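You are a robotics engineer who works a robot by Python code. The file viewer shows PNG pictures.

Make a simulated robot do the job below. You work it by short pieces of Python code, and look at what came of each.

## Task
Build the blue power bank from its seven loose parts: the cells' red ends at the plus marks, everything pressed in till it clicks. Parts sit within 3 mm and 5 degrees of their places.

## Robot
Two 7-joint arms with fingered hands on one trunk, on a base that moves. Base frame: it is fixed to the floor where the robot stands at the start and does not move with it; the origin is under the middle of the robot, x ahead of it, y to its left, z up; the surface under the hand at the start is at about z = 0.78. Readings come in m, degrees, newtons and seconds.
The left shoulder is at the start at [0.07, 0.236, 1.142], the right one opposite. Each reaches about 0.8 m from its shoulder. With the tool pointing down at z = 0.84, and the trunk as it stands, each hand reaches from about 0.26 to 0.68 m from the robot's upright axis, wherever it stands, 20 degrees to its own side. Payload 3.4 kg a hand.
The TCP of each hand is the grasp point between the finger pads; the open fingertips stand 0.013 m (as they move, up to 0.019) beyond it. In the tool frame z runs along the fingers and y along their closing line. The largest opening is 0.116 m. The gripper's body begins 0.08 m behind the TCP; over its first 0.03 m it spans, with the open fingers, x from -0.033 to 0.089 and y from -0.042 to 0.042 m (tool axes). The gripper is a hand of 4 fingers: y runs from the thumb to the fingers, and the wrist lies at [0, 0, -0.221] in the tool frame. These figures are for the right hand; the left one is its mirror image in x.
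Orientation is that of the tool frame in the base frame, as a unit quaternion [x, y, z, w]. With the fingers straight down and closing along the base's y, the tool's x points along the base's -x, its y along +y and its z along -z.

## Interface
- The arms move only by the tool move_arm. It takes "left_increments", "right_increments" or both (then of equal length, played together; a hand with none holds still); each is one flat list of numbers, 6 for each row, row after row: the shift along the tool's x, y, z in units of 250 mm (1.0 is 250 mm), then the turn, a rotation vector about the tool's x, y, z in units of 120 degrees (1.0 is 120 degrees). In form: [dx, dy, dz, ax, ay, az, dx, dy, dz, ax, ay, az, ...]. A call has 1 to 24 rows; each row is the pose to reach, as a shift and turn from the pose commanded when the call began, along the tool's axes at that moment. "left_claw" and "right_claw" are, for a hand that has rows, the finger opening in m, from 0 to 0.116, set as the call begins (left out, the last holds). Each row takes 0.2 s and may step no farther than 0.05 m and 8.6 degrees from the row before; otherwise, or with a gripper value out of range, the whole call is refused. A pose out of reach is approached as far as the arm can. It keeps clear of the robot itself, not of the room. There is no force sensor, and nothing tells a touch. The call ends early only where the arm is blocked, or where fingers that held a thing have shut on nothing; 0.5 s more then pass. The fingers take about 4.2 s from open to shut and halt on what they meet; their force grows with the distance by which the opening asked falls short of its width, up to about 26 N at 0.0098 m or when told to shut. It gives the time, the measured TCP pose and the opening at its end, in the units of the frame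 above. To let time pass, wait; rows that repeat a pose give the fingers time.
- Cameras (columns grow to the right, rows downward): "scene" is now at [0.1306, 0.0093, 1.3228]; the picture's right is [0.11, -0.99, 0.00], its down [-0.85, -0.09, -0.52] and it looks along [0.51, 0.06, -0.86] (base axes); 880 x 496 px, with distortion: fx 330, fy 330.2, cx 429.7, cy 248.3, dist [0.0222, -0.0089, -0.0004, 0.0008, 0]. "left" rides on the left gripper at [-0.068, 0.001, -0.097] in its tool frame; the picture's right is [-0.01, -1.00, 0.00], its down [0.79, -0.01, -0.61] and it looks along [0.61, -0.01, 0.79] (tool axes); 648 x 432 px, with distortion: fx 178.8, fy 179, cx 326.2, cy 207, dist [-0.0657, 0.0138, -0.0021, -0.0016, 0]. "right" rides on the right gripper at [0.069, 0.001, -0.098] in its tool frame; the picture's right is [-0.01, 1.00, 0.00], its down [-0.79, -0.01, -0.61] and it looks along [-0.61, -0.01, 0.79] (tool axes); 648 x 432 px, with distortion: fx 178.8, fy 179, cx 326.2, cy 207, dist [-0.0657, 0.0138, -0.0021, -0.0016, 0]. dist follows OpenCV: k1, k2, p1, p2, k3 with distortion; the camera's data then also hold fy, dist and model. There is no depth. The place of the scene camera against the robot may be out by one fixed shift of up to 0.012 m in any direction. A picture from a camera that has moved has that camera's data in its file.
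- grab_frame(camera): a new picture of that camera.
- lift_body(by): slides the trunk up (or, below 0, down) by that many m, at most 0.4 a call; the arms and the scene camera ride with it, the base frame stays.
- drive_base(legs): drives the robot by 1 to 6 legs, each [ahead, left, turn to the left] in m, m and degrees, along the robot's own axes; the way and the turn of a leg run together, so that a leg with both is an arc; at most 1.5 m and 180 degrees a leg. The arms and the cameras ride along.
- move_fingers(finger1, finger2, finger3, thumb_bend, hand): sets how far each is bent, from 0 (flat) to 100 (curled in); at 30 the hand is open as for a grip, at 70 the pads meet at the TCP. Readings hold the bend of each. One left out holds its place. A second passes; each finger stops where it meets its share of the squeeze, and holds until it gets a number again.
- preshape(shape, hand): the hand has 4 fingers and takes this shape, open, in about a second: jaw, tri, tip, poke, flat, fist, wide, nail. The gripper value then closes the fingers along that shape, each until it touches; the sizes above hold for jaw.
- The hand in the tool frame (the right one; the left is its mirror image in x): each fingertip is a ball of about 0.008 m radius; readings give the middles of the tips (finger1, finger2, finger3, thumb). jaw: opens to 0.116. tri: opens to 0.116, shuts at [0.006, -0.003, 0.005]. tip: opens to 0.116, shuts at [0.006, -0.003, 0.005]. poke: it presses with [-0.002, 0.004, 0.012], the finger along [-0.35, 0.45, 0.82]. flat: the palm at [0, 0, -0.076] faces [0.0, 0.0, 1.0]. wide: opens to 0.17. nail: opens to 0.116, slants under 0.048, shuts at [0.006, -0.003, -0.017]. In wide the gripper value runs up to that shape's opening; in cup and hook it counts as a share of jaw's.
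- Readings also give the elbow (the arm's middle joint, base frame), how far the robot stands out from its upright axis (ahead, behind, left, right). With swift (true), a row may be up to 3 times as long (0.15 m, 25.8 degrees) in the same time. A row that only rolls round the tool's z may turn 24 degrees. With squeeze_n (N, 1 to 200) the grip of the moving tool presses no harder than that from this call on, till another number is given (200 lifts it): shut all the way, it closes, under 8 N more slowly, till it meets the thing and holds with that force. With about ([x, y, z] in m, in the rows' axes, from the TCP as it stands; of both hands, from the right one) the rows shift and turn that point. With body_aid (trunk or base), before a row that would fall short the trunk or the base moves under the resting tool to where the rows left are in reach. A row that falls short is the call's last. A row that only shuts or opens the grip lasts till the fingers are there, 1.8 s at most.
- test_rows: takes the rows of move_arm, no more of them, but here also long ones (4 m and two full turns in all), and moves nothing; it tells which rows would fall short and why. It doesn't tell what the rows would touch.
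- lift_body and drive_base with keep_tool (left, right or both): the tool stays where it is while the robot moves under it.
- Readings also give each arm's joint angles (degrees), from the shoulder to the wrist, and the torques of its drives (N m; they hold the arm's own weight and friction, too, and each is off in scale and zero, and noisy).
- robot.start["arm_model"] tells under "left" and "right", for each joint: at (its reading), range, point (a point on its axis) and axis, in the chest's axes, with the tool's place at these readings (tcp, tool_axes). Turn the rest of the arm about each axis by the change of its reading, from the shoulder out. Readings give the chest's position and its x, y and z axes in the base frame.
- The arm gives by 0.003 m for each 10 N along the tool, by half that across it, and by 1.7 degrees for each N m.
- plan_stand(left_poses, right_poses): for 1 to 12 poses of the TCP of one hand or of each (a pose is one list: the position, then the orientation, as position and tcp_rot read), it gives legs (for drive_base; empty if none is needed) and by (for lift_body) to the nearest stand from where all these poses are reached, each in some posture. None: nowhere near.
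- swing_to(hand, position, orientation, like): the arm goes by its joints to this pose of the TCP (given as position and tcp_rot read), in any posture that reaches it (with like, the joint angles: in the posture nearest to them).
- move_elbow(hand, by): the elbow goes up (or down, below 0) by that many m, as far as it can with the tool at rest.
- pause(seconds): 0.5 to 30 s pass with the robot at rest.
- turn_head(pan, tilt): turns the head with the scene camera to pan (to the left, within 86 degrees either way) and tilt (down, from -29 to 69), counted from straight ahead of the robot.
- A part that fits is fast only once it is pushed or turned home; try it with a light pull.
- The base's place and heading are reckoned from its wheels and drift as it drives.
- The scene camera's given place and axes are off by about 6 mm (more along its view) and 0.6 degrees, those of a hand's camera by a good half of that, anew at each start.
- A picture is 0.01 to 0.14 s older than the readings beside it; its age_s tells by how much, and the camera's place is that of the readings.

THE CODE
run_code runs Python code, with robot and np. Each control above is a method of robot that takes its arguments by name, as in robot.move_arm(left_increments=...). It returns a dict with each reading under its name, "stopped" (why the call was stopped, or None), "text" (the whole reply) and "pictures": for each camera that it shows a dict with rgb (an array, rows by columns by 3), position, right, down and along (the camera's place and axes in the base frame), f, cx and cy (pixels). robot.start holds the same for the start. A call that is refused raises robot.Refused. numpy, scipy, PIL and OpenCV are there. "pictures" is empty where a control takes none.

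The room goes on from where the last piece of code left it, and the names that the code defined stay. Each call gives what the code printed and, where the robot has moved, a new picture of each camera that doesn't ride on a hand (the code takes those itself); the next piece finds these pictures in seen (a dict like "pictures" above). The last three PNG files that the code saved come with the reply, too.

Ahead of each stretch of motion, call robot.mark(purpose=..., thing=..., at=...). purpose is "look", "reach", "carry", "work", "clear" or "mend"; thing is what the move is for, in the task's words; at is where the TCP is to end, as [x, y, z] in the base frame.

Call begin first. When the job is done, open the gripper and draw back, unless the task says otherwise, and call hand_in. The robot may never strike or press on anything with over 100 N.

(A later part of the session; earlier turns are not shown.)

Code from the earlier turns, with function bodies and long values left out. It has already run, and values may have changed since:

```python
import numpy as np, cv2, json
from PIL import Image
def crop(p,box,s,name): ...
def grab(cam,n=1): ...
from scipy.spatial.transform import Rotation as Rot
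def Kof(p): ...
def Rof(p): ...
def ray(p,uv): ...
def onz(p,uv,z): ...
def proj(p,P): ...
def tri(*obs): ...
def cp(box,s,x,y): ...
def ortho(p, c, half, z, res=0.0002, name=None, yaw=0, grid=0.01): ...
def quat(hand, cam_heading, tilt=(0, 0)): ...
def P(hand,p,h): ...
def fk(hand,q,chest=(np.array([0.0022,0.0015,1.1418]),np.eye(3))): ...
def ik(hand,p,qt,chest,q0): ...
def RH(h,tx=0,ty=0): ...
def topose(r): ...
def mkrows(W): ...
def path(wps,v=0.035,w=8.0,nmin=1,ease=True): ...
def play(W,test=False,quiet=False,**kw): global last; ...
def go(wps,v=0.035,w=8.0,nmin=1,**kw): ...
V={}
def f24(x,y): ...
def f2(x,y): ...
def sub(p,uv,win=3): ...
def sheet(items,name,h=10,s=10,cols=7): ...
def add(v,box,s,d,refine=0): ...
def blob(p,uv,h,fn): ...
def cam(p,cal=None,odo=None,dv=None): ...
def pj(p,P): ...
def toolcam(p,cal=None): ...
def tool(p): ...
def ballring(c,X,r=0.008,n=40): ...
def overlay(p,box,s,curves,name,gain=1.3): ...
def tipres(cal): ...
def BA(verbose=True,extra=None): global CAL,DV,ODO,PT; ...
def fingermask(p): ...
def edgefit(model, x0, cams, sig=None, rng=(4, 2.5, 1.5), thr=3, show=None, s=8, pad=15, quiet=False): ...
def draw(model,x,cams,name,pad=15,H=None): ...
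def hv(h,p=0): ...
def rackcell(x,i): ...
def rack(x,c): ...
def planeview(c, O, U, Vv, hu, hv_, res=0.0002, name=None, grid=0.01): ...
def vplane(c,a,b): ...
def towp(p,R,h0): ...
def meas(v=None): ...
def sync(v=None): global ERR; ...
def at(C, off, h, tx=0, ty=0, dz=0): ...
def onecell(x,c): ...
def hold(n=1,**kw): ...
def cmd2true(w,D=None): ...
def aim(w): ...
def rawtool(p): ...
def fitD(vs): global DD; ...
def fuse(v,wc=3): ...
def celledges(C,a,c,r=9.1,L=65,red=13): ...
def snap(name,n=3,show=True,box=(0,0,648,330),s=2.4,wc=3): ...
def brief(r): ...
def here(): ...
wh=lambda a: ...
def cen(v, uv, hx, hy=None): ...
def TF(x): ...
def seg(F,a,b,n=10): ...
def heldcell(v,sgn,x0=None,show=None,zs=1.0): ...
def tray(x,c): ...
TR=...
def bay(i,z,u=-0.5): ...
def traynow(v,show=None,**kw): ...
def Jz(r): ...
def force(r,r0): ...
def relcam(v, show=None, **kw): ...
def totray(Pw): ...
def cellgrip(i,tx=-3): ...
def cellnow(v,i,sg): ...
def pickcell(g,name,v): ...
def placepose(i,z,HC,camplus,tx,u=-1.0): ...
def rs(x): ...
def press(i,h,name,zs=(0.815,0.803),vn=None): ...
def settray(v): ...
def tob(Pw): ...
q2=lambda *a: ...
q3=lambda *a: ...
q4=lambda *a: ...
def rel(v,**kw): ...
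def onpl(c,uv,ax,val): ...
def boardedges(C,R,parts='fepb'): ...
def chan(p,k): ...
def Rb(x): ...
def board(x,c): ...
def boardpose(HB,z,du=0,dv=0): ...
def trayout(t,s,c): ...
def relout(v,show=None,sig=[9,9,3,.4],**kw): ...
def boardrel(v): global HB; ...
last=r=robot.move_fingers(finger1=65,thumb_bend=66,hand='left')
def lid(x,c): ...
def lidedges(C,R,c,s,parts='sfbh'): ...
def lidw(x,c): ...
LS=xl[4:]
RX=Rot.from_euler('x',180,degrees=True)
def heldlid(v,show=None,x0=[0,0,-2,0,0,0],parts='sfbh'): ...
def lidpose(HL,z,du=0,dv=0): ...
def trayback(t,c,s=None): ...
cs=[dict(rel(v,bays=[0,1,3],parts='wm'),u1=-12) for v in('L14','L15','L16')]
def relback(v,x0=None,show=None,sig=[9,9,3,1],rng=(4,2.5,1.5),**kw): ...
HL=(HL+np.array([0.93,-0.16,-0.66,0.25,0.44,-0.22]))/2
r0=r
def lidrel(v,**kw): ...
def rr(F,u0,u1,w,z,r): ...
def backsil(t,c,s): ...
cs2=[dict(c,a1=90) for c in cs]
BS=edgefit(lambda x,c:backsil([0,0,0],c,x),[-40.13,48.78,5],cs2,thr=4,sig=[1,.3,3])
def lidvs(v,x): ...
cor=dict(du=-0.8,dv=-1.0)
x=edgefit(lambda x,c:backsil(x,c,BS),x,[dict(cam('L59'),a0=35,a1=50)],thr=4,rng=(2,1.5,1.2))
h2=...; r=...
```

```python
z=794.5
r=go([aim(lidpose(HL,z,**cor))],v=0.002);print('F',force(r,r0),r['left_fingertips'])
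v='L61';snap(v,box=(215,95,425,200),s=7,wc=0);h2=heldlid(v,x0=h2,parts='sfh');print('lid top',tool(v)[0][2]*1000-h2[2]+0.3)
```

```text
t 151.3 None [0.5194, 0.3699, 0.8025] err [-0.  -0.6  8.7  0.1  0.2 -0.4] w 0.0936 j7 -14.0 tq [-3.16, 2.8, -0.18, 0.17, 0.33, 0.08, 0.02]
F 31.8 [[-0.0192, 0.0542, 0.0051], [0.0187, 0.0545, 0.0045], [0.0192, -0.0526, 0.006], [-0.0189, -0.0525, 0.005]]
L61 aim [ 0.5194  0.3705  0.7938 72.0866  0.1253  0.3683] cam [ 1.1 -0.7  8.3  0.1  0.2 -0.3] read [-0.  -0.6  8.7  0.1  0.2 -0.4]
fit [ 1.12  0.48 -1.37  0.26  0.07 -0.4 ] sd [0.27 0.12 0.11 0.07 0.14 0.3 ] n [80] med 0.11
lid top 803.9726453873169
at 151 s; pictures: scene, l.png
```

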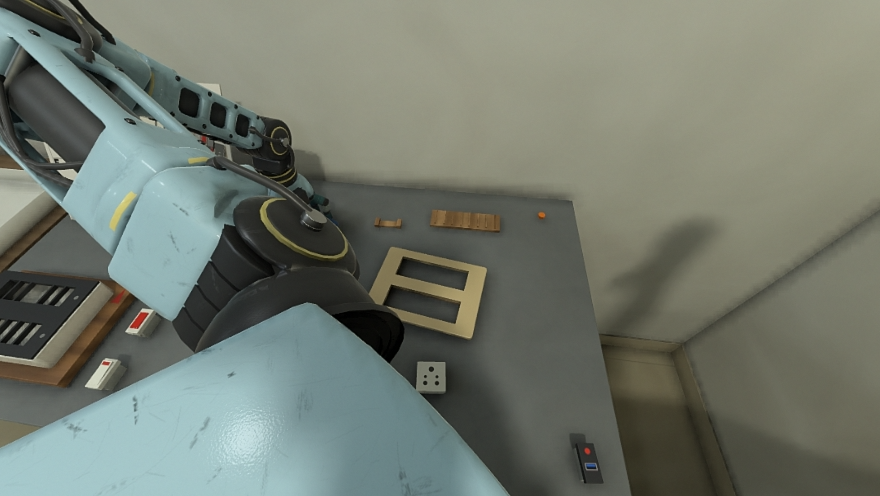

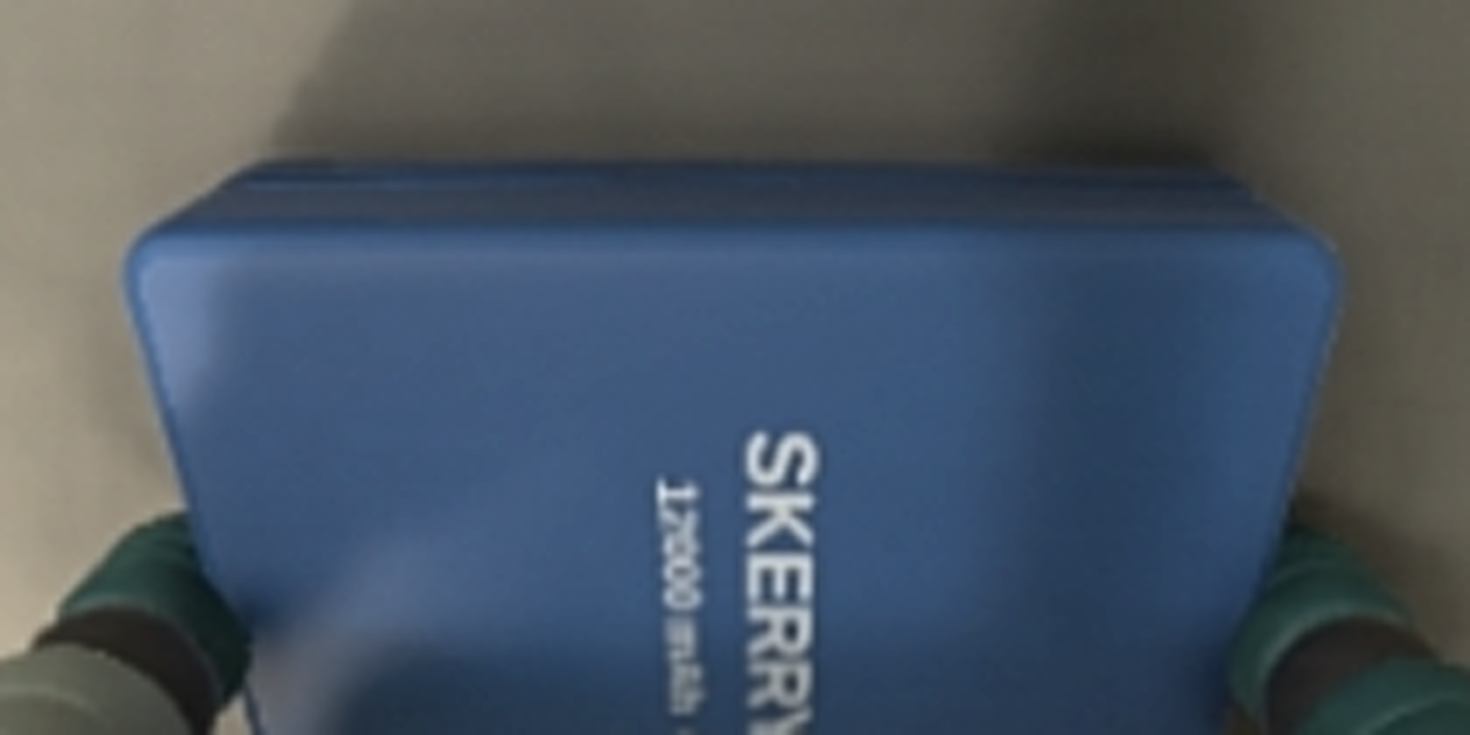

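```python
import inspect
print(last['text'])
snap('L62',wc=0)
```

```text
time_s: 151.3
left_position: [0.5194, 0.3699, 0.8025]
left_tcp_rot: [-0.589, 0.808, -0.002, 0.002]
left_width: 0.0936
left_shape: tip
left_bend: [38.0, 39.0, 39.0, 39.0]
left_fingertips: [[-0.0192, 0.0542, 0.0051], [0.0187, 0.0545, 0.0045], [0.0192, -0.0526, 0.006], [-0.0189, -0.0525, 0.005]]
left_joint angles: [43.6, 126.7, -98.5, 101.0, -63.4, 41.5, -14.0]
left_joint torques: [-3.16, 2.8, -0.18, 0.17, 0.33, 0.08, 0.02]
left_elbow: [0.3065, 0.3617, 1.2411]
right_position: [0.3219, -0.4685, 1.0429]
right_tcp_rot: [0.374, 0.927, 0.001, -0.001]
right_width: 0.116
right_shape: jaw
right_bend: [30.0, 30.0, 30.0, 30.0]
right_fingertips: [[0.0196, 0.0665, 0.0046], [-0.0194, 0.0654, 0.0047], [-0.0191, -0.0653, 0.0057], [0.0187, -0.066, 0.0047]]
right_joint angles: [92.7, 19.0, -70.0, 65.6, -96.5, 110.2, 136.0]
right_joint torques: [15.02, -1.0, 5.97, -0.07, -0.03, -0.03, -0.44]
right_elbow: [0.0362, -0.4503, 1.163]
left joints allow a turn about the tool's z of: [160.0, -270.0]
trunk travel left (down, up): [-0.648, 0.292]
robot x, y, heading: [-0.0007, -0.0004, -43.9]
stands out: [0.608, 0.263, 0.716, 0.376]
chest position: [-0.0001, -0.0024, 1.142]
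chest axes: [[0.7207, -0.6933, -0.0011], [0.6933, 0.7207, 0.0014], [-0.0002, -0.0018, 1.0]]
head pan, tilt: [58.0, 52.0]
L62 aim [ 0.5194  0.3705  0.7938 72.0866  0.1253  0.3683] cam [ 1.1 -0.7  8.3  0.1  0.2 -0.3] read [-0.  -0.6  8.7  0.1  0.2 -0.4]
at 151 s; pictures: l.png
```

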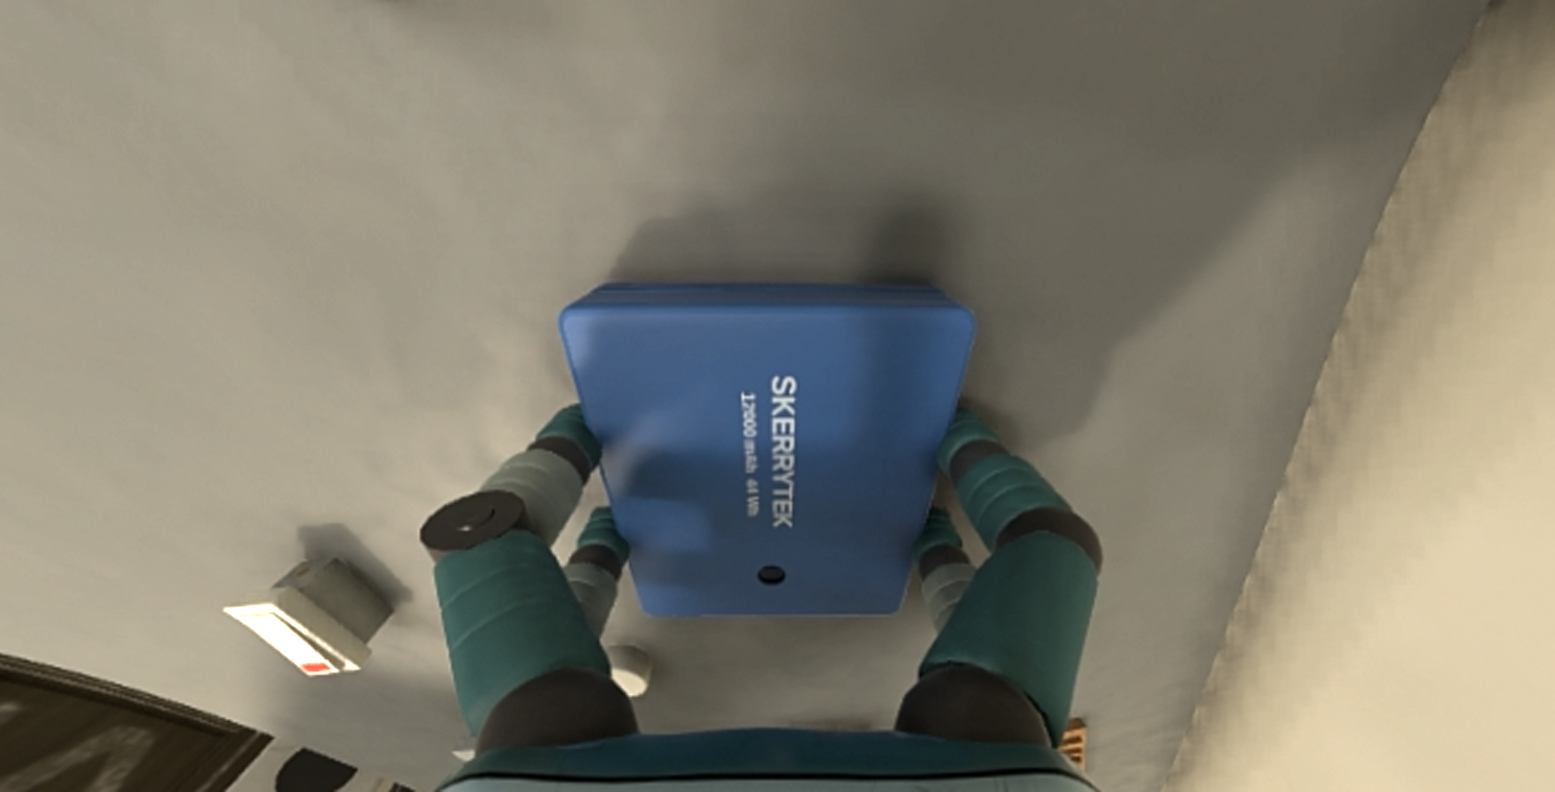

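```python
from PIL import Image
import cv2
ims=[]
for n in ['L57','L58','L59','L60','L61','L62']:
    p=V[n];im=p['rgb'][110:140,225:415].astype(float)
    im=np.clip((im-20)*2.2,0,255).astype(np.uint8)
    ims.append(cv2.resize(im,None,fx=7,fy=7,interpolation=cv2.INTER_CUBIC))
    print(n,p['cmd'],p['r']['left_position'],force(p['r'],r0))
Image.fromarray(np.vstack(ims)).save('a.png')
print(LS, BS)
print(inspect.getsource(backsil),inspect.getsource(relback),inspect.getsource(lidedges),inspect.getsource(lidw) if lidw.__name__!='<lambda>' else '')
```

```text
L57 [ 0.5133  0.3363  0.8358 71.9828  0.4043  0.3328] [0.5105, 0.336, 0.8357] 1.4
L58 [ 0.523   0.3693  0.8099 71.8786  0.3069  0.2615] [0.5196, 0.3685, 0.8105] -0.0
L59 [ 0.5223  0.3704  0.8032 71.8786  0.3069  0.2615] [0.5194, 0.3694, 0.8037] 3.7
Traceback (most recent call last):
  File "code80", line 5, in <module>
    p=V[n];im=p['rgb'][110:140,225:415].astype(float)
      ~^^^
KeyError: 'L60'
at 151 s; pictures: none, as the robot has not moved
```

```python
print(list(V)[-10:])
ims=[]
for n in list(V)[-6:]:
    p=V[n];im=p['rgb'][110:140,225:415].astype(float)
    im=np.clip((im-20)*2.2,0,255).astype(np.uint8)
    ims.append(cv2.resize(im,None,fx=7,fy=7,interpolation=cv2.INTER_CUBIC))
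    print(n,p['cmd'],p['r']['left_position'],force(p['r'],r0))
Image.fromarray(np.vstack(ims)).save('a.png')
print(LS, BS)
```

```text
['L54', 'L55', 'L56', 'L57', 'L58', 'L59', 'L60_802', 'L60_798', 'L61', 'L62']
L58 [ 0.523   0.3693  0.8099 71.8786  0.3069  0.2615] [0.5196, 0.3685, 0.8105] -0.0
L59 [ 0.5223  0.3704  0.8032 71.8786  0.3069  0.2615] [0.5194, 0.3694, 0.8037] 3.7
L60_802 [ 0.5223  0.3704  0.7999 71.8786  0.3069  0.2615] [0.5197, 0.3692, 0.8032] 11.7
L60_798 [ 0.5223  0.3704  0.7964 71.8786  0.3069  0.2615] [0.5195, 0.3695, 0.8037] 21.9
L61 [ 0.5224  0.3704  0.7924 71.8786  0.3069  0.2615] [0.5194, 0.3699, 0.8025] 31.8
L62 [ 0.5224  0.3704  0.7924 71.8786  0.3069  0.2615] [0.5194, 0.3699, 0.8025] 31.8
[54.8078 48.683  16.9131 31.9136] [-40.3598  48.59     5.4923]
at 151 s; pictures: a.png
```

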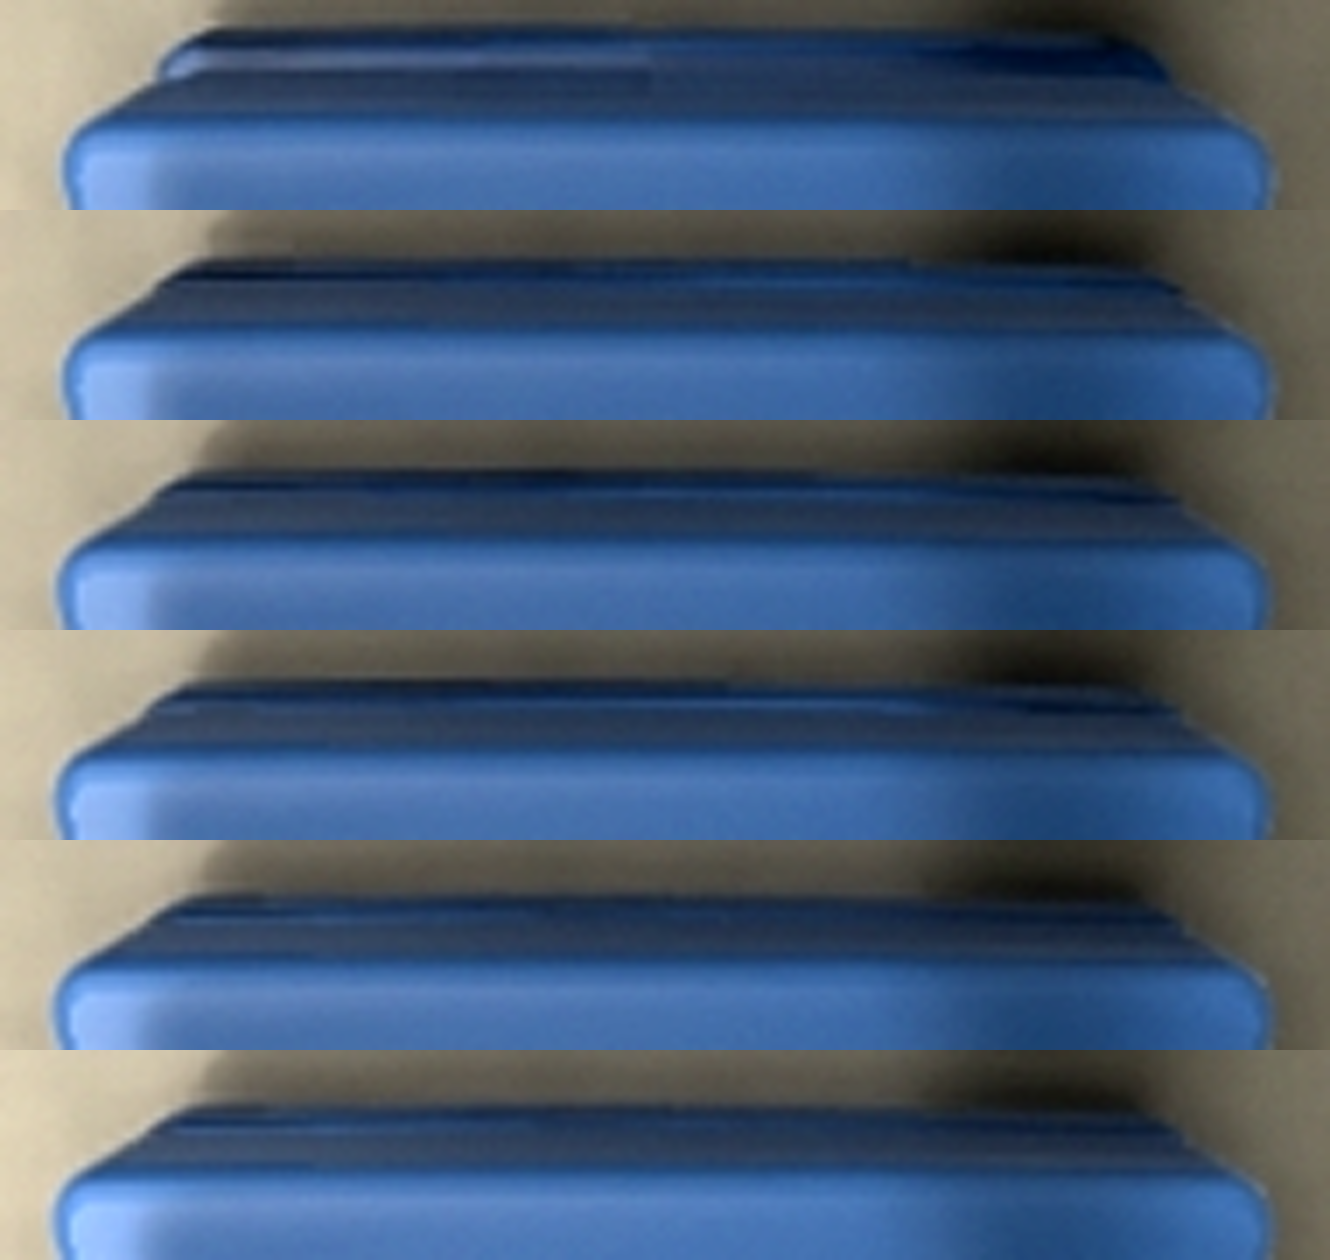

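```python
r=go([aim(lidpose(HL,791.5,**cor))],v=0.003,nmin=2)
print(force(r,r0))
snap('L63',wc=0,box=(200,100,440,280),s=5)
for n in ['L60_798','L62','L63']:
    h2=heldlid(n,x0=HL,parts='sfh')
    p_,R_=topose(V[n]['r']);print(n,'lid top',np.round((p_+R_.apply(h2[:3]/1000))*1000,1))
```

```text
t 151.8 None [0.5194, 0.3698, 0.8023] err [-0.  -0.7 11.5  0.1  0.2 -0.4] w 0.0935 j7 -13.9 tq [-3.87, 0.85, -1.37, 0.87, 0.45, -0.06, 0.04]
38.4
L63 aim [ 0.5194  0.3705  0.7908 72.0866  0.1253  0.3683] cam [ 1.1 -0.7 11.   0.1  0.2 -0.3] read [-0.  -0.7 11.5  0.1  0.2 -0.4]
fit [ 1.34  0.58 -1.06  0.27  0.12 -0.14] sd [0.29 0.11 0.12 0.08 0.15 0.25] n [80] med 0.12
L60_798 lid top [518.5 368.4 804.8]
fit [ 1.09  0.49 -1.41  0.27  0.11 -0.34] sd [0.27 0.12 0.11 0.07 0.14 0.28] n [80] med 0.1
L62 lid top [518.6 369.  803.9]
fit [ 1.32  0.28 -1.6   0.27  0.08 -0.95] sd [0.29 0.11 0.12 0.08 0.15 0.27] n [80] med 0.11
L63 lid top [518.7 368.6 803.9]
at 152 s; pictures: scene, l.png
```

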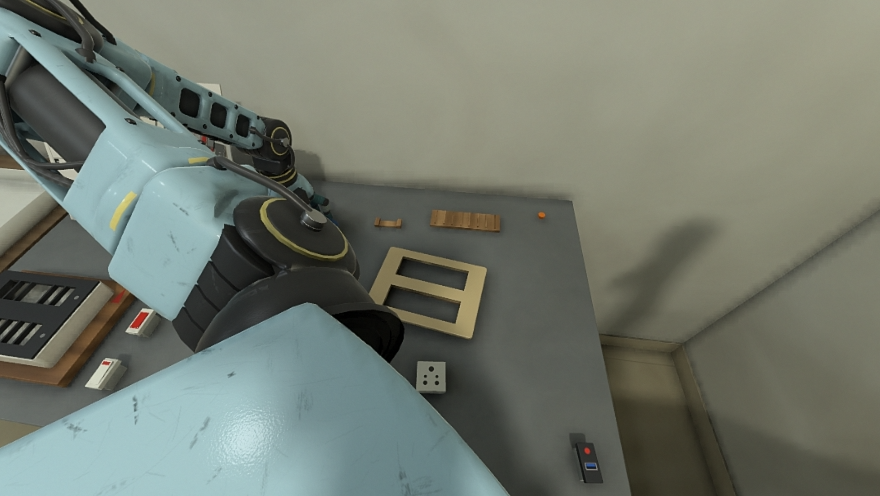

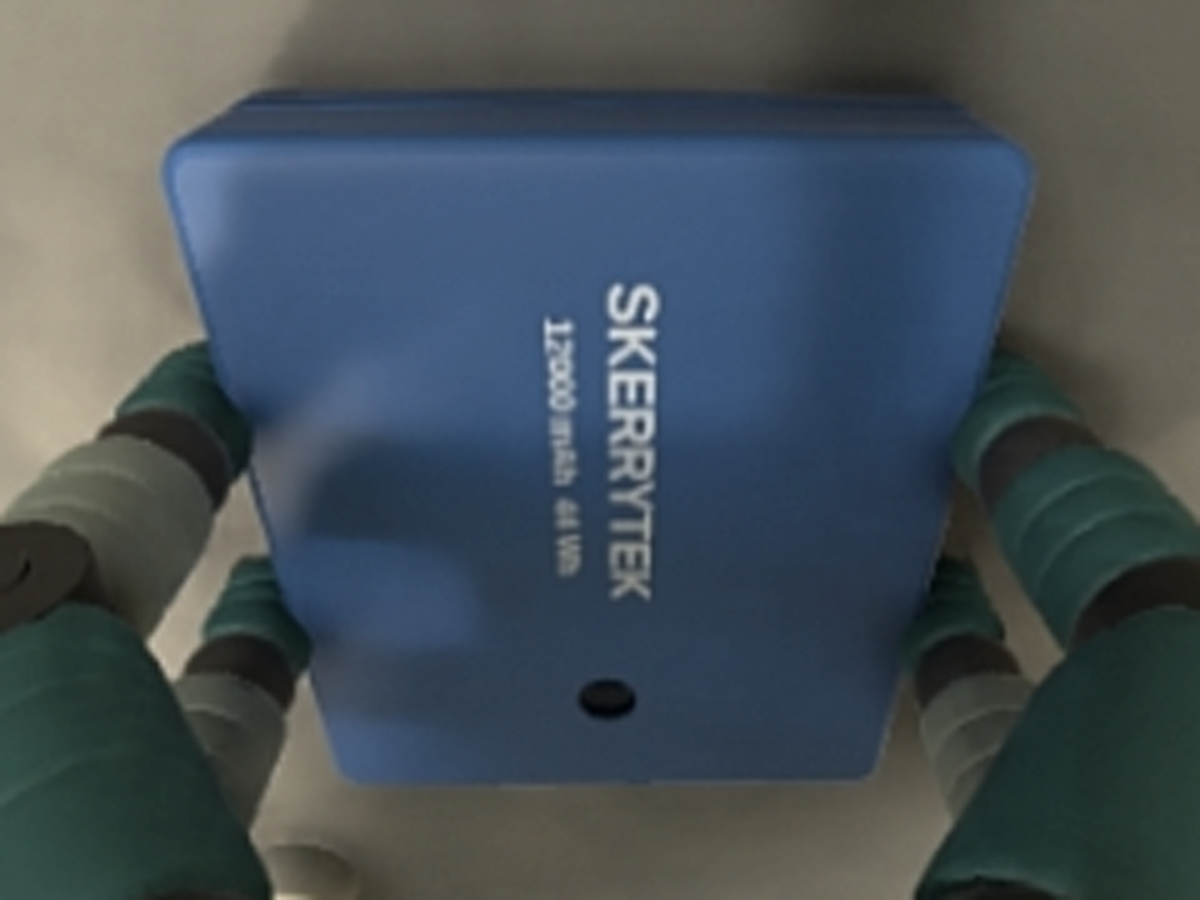

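```python
w=lidpose(HL,808.5,**cor)
robot.mark(purpose='work',thing='lid',at=list(map(float,w[:3])))
r=go([aim(w)],v=0.006)
print(force(r,r0))
snap('L64',wc=0,box=(200,100,440,280),s=5)
for n in ['L64']:
    h2=heldlid(n,x0=HL,parts='sfh')
    p_,R_=topose(V[n]['r']);print(n,'lid top',np.round((p_+R_.apply(h2[:3]/1000))*1000,1))
ims=[]
for n in ['L58','L59','L63','L64']:
    p=V[n];im=p['rgb'][105:140,225:415].astype(float)
    im=np.clip((im-20)*2.2,0,255).astype(np.uint8)
    ims.append(cv2.resize(im,None,fx=7,fy=7,interpolation=cv2.INTER_CUBIC))
Image.fromarray(np.vstack(ims)).save('a.png')
```

```text
t 153.2 None [0.5186, 0.3703, 0.8073] err [-0.8 -0.2 -0.5  0.1  0.2 -0.2] w 0.0933 j7 -14.1 tq [-1.42, 14.31, 4.75, -1.77, 0.0, 0.05, -0.01]
-1.9
L64 aim [ 0.5194  0.3705  0.8078 72.0866  0.1253  0.3683] cam [ 0.2  1.2 -0.3  0.  -0.  -0.1] read [-0.8 -0.2 -0.5  0.1  0.2 -0.2]
fit [ 1.28  0.57 -0.28  0.28  0.32 -0.09] sd [0.28 0.1  0.12 0.08 0.15 0.23] n [80] med 0.1
L64 lid top [517.7 369.3 807.6]
at 153 s; pictures: scene, l.png, a.png
```

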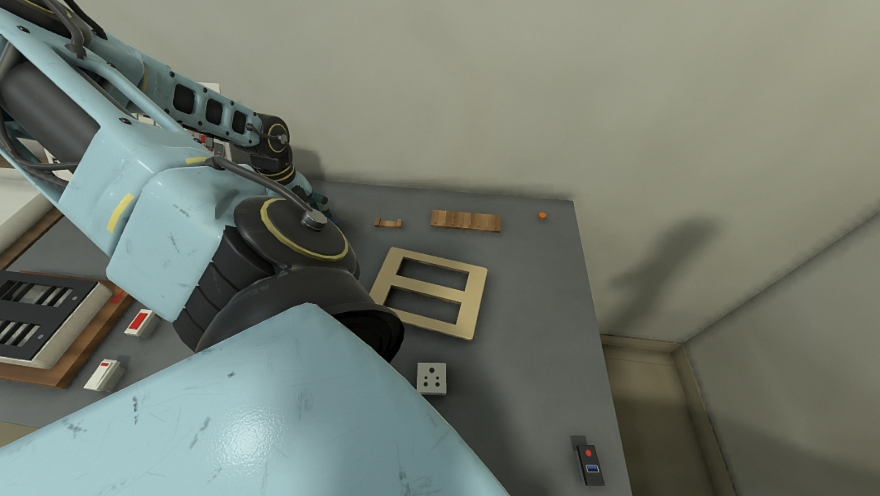

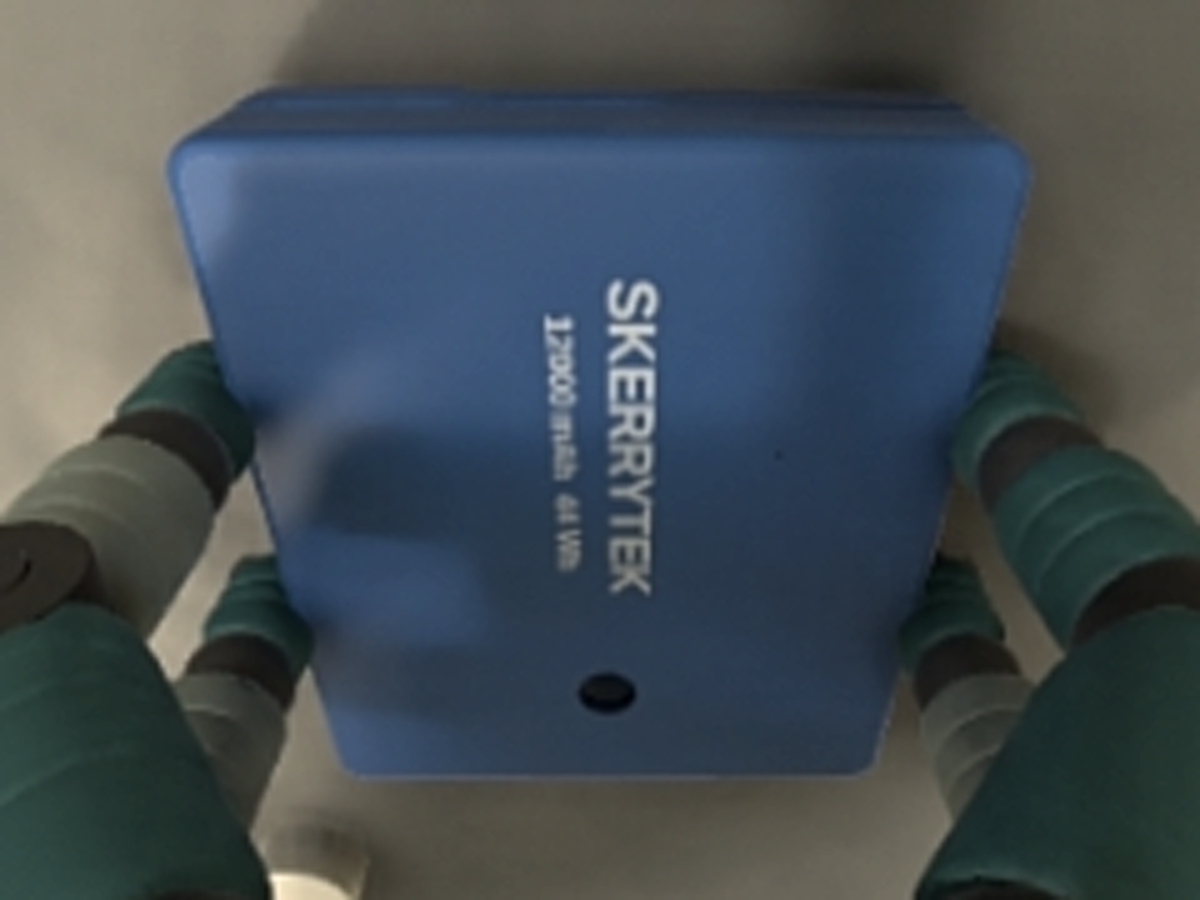

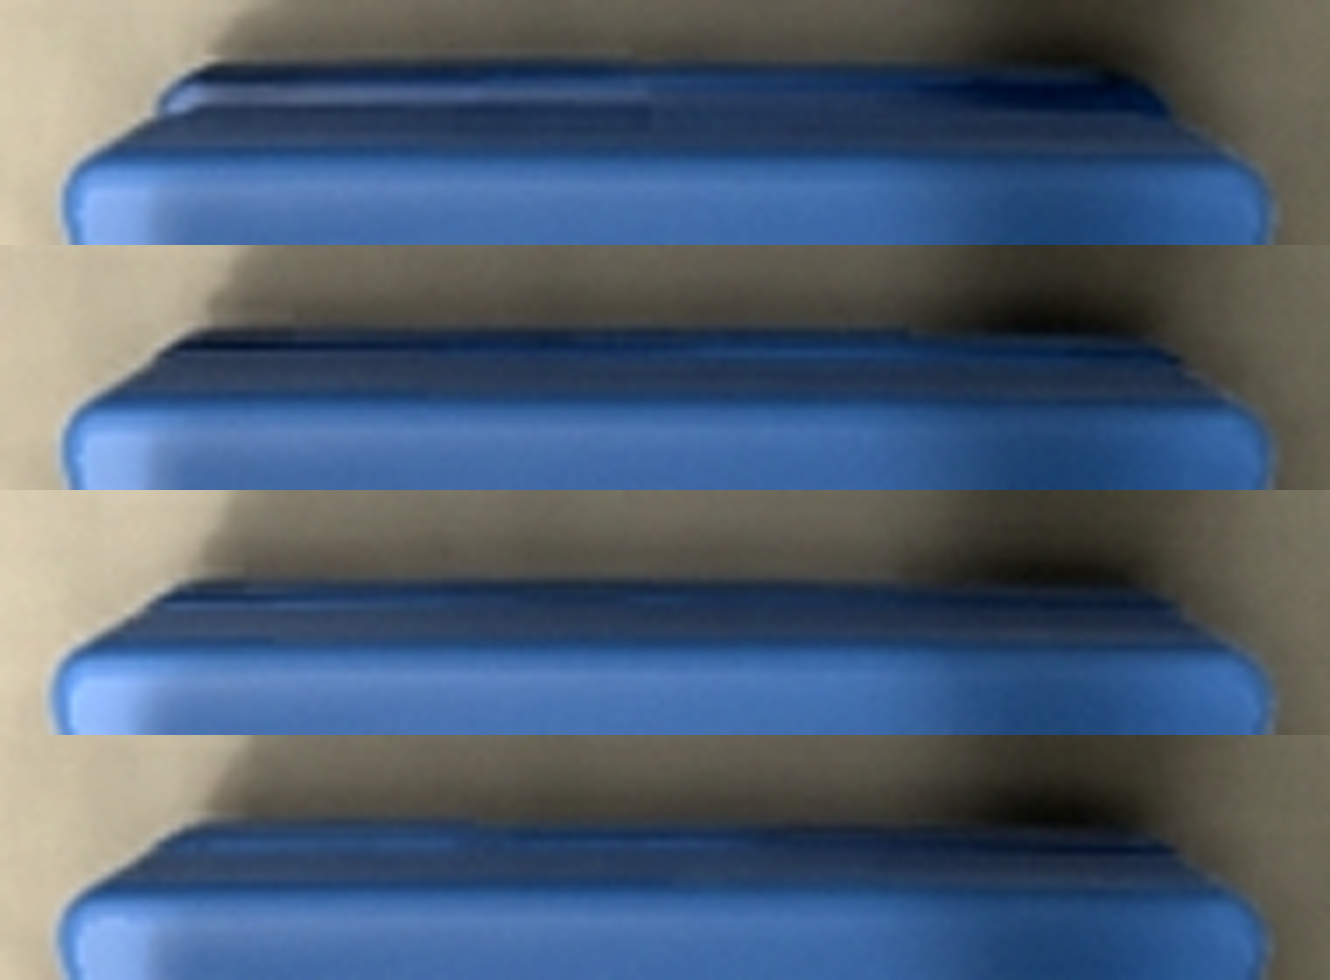

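```python
B0=np.array([0.695,-0.131,0.789])
tiles=[];names=[]
for n in V:
    try:
        c=cam(n)
    except Exception as e:
        continue
    d=B0-c['position']
    if d@c['along']<=0.02: continue
    uv=pj(c,B0[None])[0]
    H_,W_=c['rgb'].shape[:2]
    if not(12<uv[0]<W_-12 and 12<uv[1]<H_-12): continue
    x,y=int(uv[0]),int(uv[1])
    t=c['rgb'][y-12:y+12,x-12:x+12].astype(float)
    o=(t[...,0]-t[...,2]).max()
    if o<70: continue
    print(n,np.round(uv,1),'dist',round(np.linalg.norm(d),3),'elev',round(np.degrees(np.arcsin(-d[2]/np.linalg.norm(d))),1),np.round(c['position'],3))
    tt=cv2.resize(t.astype(np.uint8),None,fx=10,fy=10,interpolation=cv2.INTER_CUBIC);cv2.putText(tt,n,(5,20),0,0.7,(255,255,255),2);tiles.append(tt);names.append(n)
while len(tiles)%6: tiles.append(0*tiles[0])
Image.fromarray(np.vstack([np.hstack(tiles[i:i+6]) for i in range(0,len(tiles),6)])).save('a.png')
```

```text
L2 [295.6 294.2] dist 0.49 elev 26.0 [0.501 0.264 1.004]
L4 [145.4 195.9] dist 0.287 elev 35.2 [0.556 0.059 0.955]
L5 [121.6 198.4] dist 0.299 elev 27.3 [0.552 0.093 0.926]
L6 [102.7 210.2] dist 0.291 elev 23.7 [0.551 0.093 0.906]
L7 [129.4 197.2] dist 0.308 elev 28.4 [0.547 0.096 0.936]
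L8 [ 89.7 216.4] dist 0.286 elev 23.4 [0.554 0.09  0.903]
L9 [107.5 206.5] dist 0.297 elev 27.3 [0.552 0.09  0.925]
L19 [144.2 207.5] dist 0.266 elev 30.5 [0.557 0.052 0.924]
L20 [127.9 220.3] dist 0.257 elev 26.6 [0.557 0.052 0.904]
L21 [144.8 207. ] dist 0.271 elev 30.6 [0.555 0.056 0.927]
L28 [175.2 208.2] dist 0.24 elev 34.3 [0.562 0.016 0.924]
L29 [176.2 208.1] dist 0.244 elev 34.5 [0.56  0.018 0.927]
L34 [205.9 213.8] dist 0.213 elev 39.6 [ 0.567 -0.028  0.925]
L35a [195.6 228.9] dist 0.2 elev 35.0 [ 0.566 -0.029  0.904]
L35 [205.6 213.7] dist 0.217 elev 39.5 [ 0.565 -0.026  0.927]
L57 [452.3 321.2] dist 0.584 elev 14.8 [0.536 0.41  0.938]
at 153 s; pictures: a.png
```

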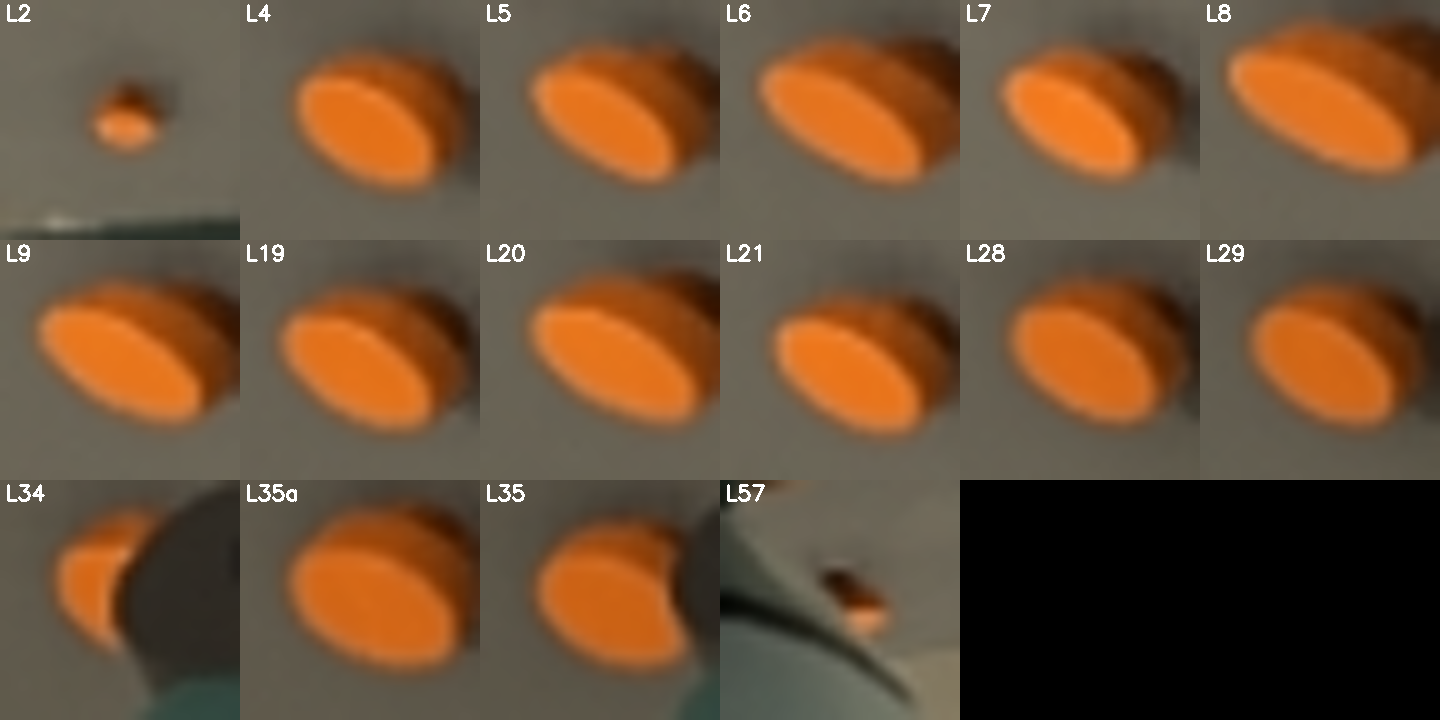

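```python
def virt(c,C,half=0.02,n=400,gain=1.5):
    d=C-c['position'];d/=np.linalg.norm(d);rt=np.cross(d,[0,0,1]);rt/=np.linalg.norm(rt);up=np.cross(rt,d)
    a=np.linspace(-half,half,n);A,Bb=np.meshgrid(a,-a);P=C+A[...,None]*rt+Bb[...,None]*up
    uv=pj(c,P.reshape(-1,3)).reshape(n,n,2).astype(np.float32)
    im=cv2.remap(c['rgb'],uv[...,0],uv[...,1],cv2.INTER_CUBIC)
    im=np.clip(255*(im/255.)**0.7*1.1,0,255).astype(np.uint8)
    def tov(P):
        o=c['position'];r=P-o;Q=o+r*(((C-o)@d)/(r@d))[:,None]-C
        return np.c_[(Q@rt/half+1)/2*(n-1),(1-Q@up/half)/2*(n-1)]
    return im,tov
def ring(C,r,R=None,n=40):
    t=np.linspace(0,2*np.pi,n);q=np.c_[np.cos(t),np.sin(t),0*t]*r
    return np.array(C)+(q if R is None else R.apply(q))
def captop(x,c):
    t=np.linspace(0,2*np.pi,30);N=np.c_[np.cos(t),np.sin(t),0*t]
    return [((x[:3]+N*x[3])/1000,-N,'R',1)]
vs=['L2','L4','L5','L6','L8','L19','L20','L28','L29','L35a']
obs=[]
for n in vs:
    c=cam(n);uv=pj(c,B0[None])[0]
    obs.append((c,blob(c,uv,14 if n!='L2' else 8,lambda a:np.clip(a[...,0]-170,0,30))))
X,e=tri(*obs);print(X,e)
BT=edgefit(captop,[*(X*1000),8],[cam(n) for n in vs],rng=(1.5,1.0))
def showbtn(vs,b,name='a.png',nc=4):
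    tiles=[]
    for n in vs:
        c=cam(n) if isinstance(n,str) else n;C=np.array(b[:3])/1000
        im,tov=virt(c,C-[0,0,0.005],n=360)
        for z,r_ in ((0,b[3]),(-b[4],b[3]),(-b[5],b[6])):
            cv2.polylines(im,[(tov(ring(C+[0,0,z/1000],r_/1000))*16).astype(np.int32)],False,(0,0,255),1,cv2.LINE_AA,4)
        cv2.putText(im,n if isinstance(n,str) else '',(5,20),0,0.7,(255,255,255),2);tiles.append(im)
    while len(tiles)%nc: tiles.append(0*tiles[0])
    Image.fromarray(np.vstack([np.hstack(tiles[i:i+nc]) for i in range(0,len(tiles),nc)])).save(name)
showbtn(vs+['L57'],[*BT,5,13,4])
```

```text
[ 0.6934 -0.1301  0.7897] [array([ 0.1, -0.1]), array([-0.1, -0.3]), array([-0.2, -0. ]), array([-0.1, -0.1]), array([0.1, 1.4]), array([ 0.5, -0.7]), array([-0.8,  0. ]), array([ 0. , -0.1]), array([ 0.1, -0.4]), array([-0.2,  0.3])]
fit [ 694.17 -130.57  789.51    7.31] sd [0.22 0.28 0.21 0.05] n [30, 30, 30, 30, 15, 24, 30, 30, 30, 29] med 0.23
at 153 s; pictures: a.png
```

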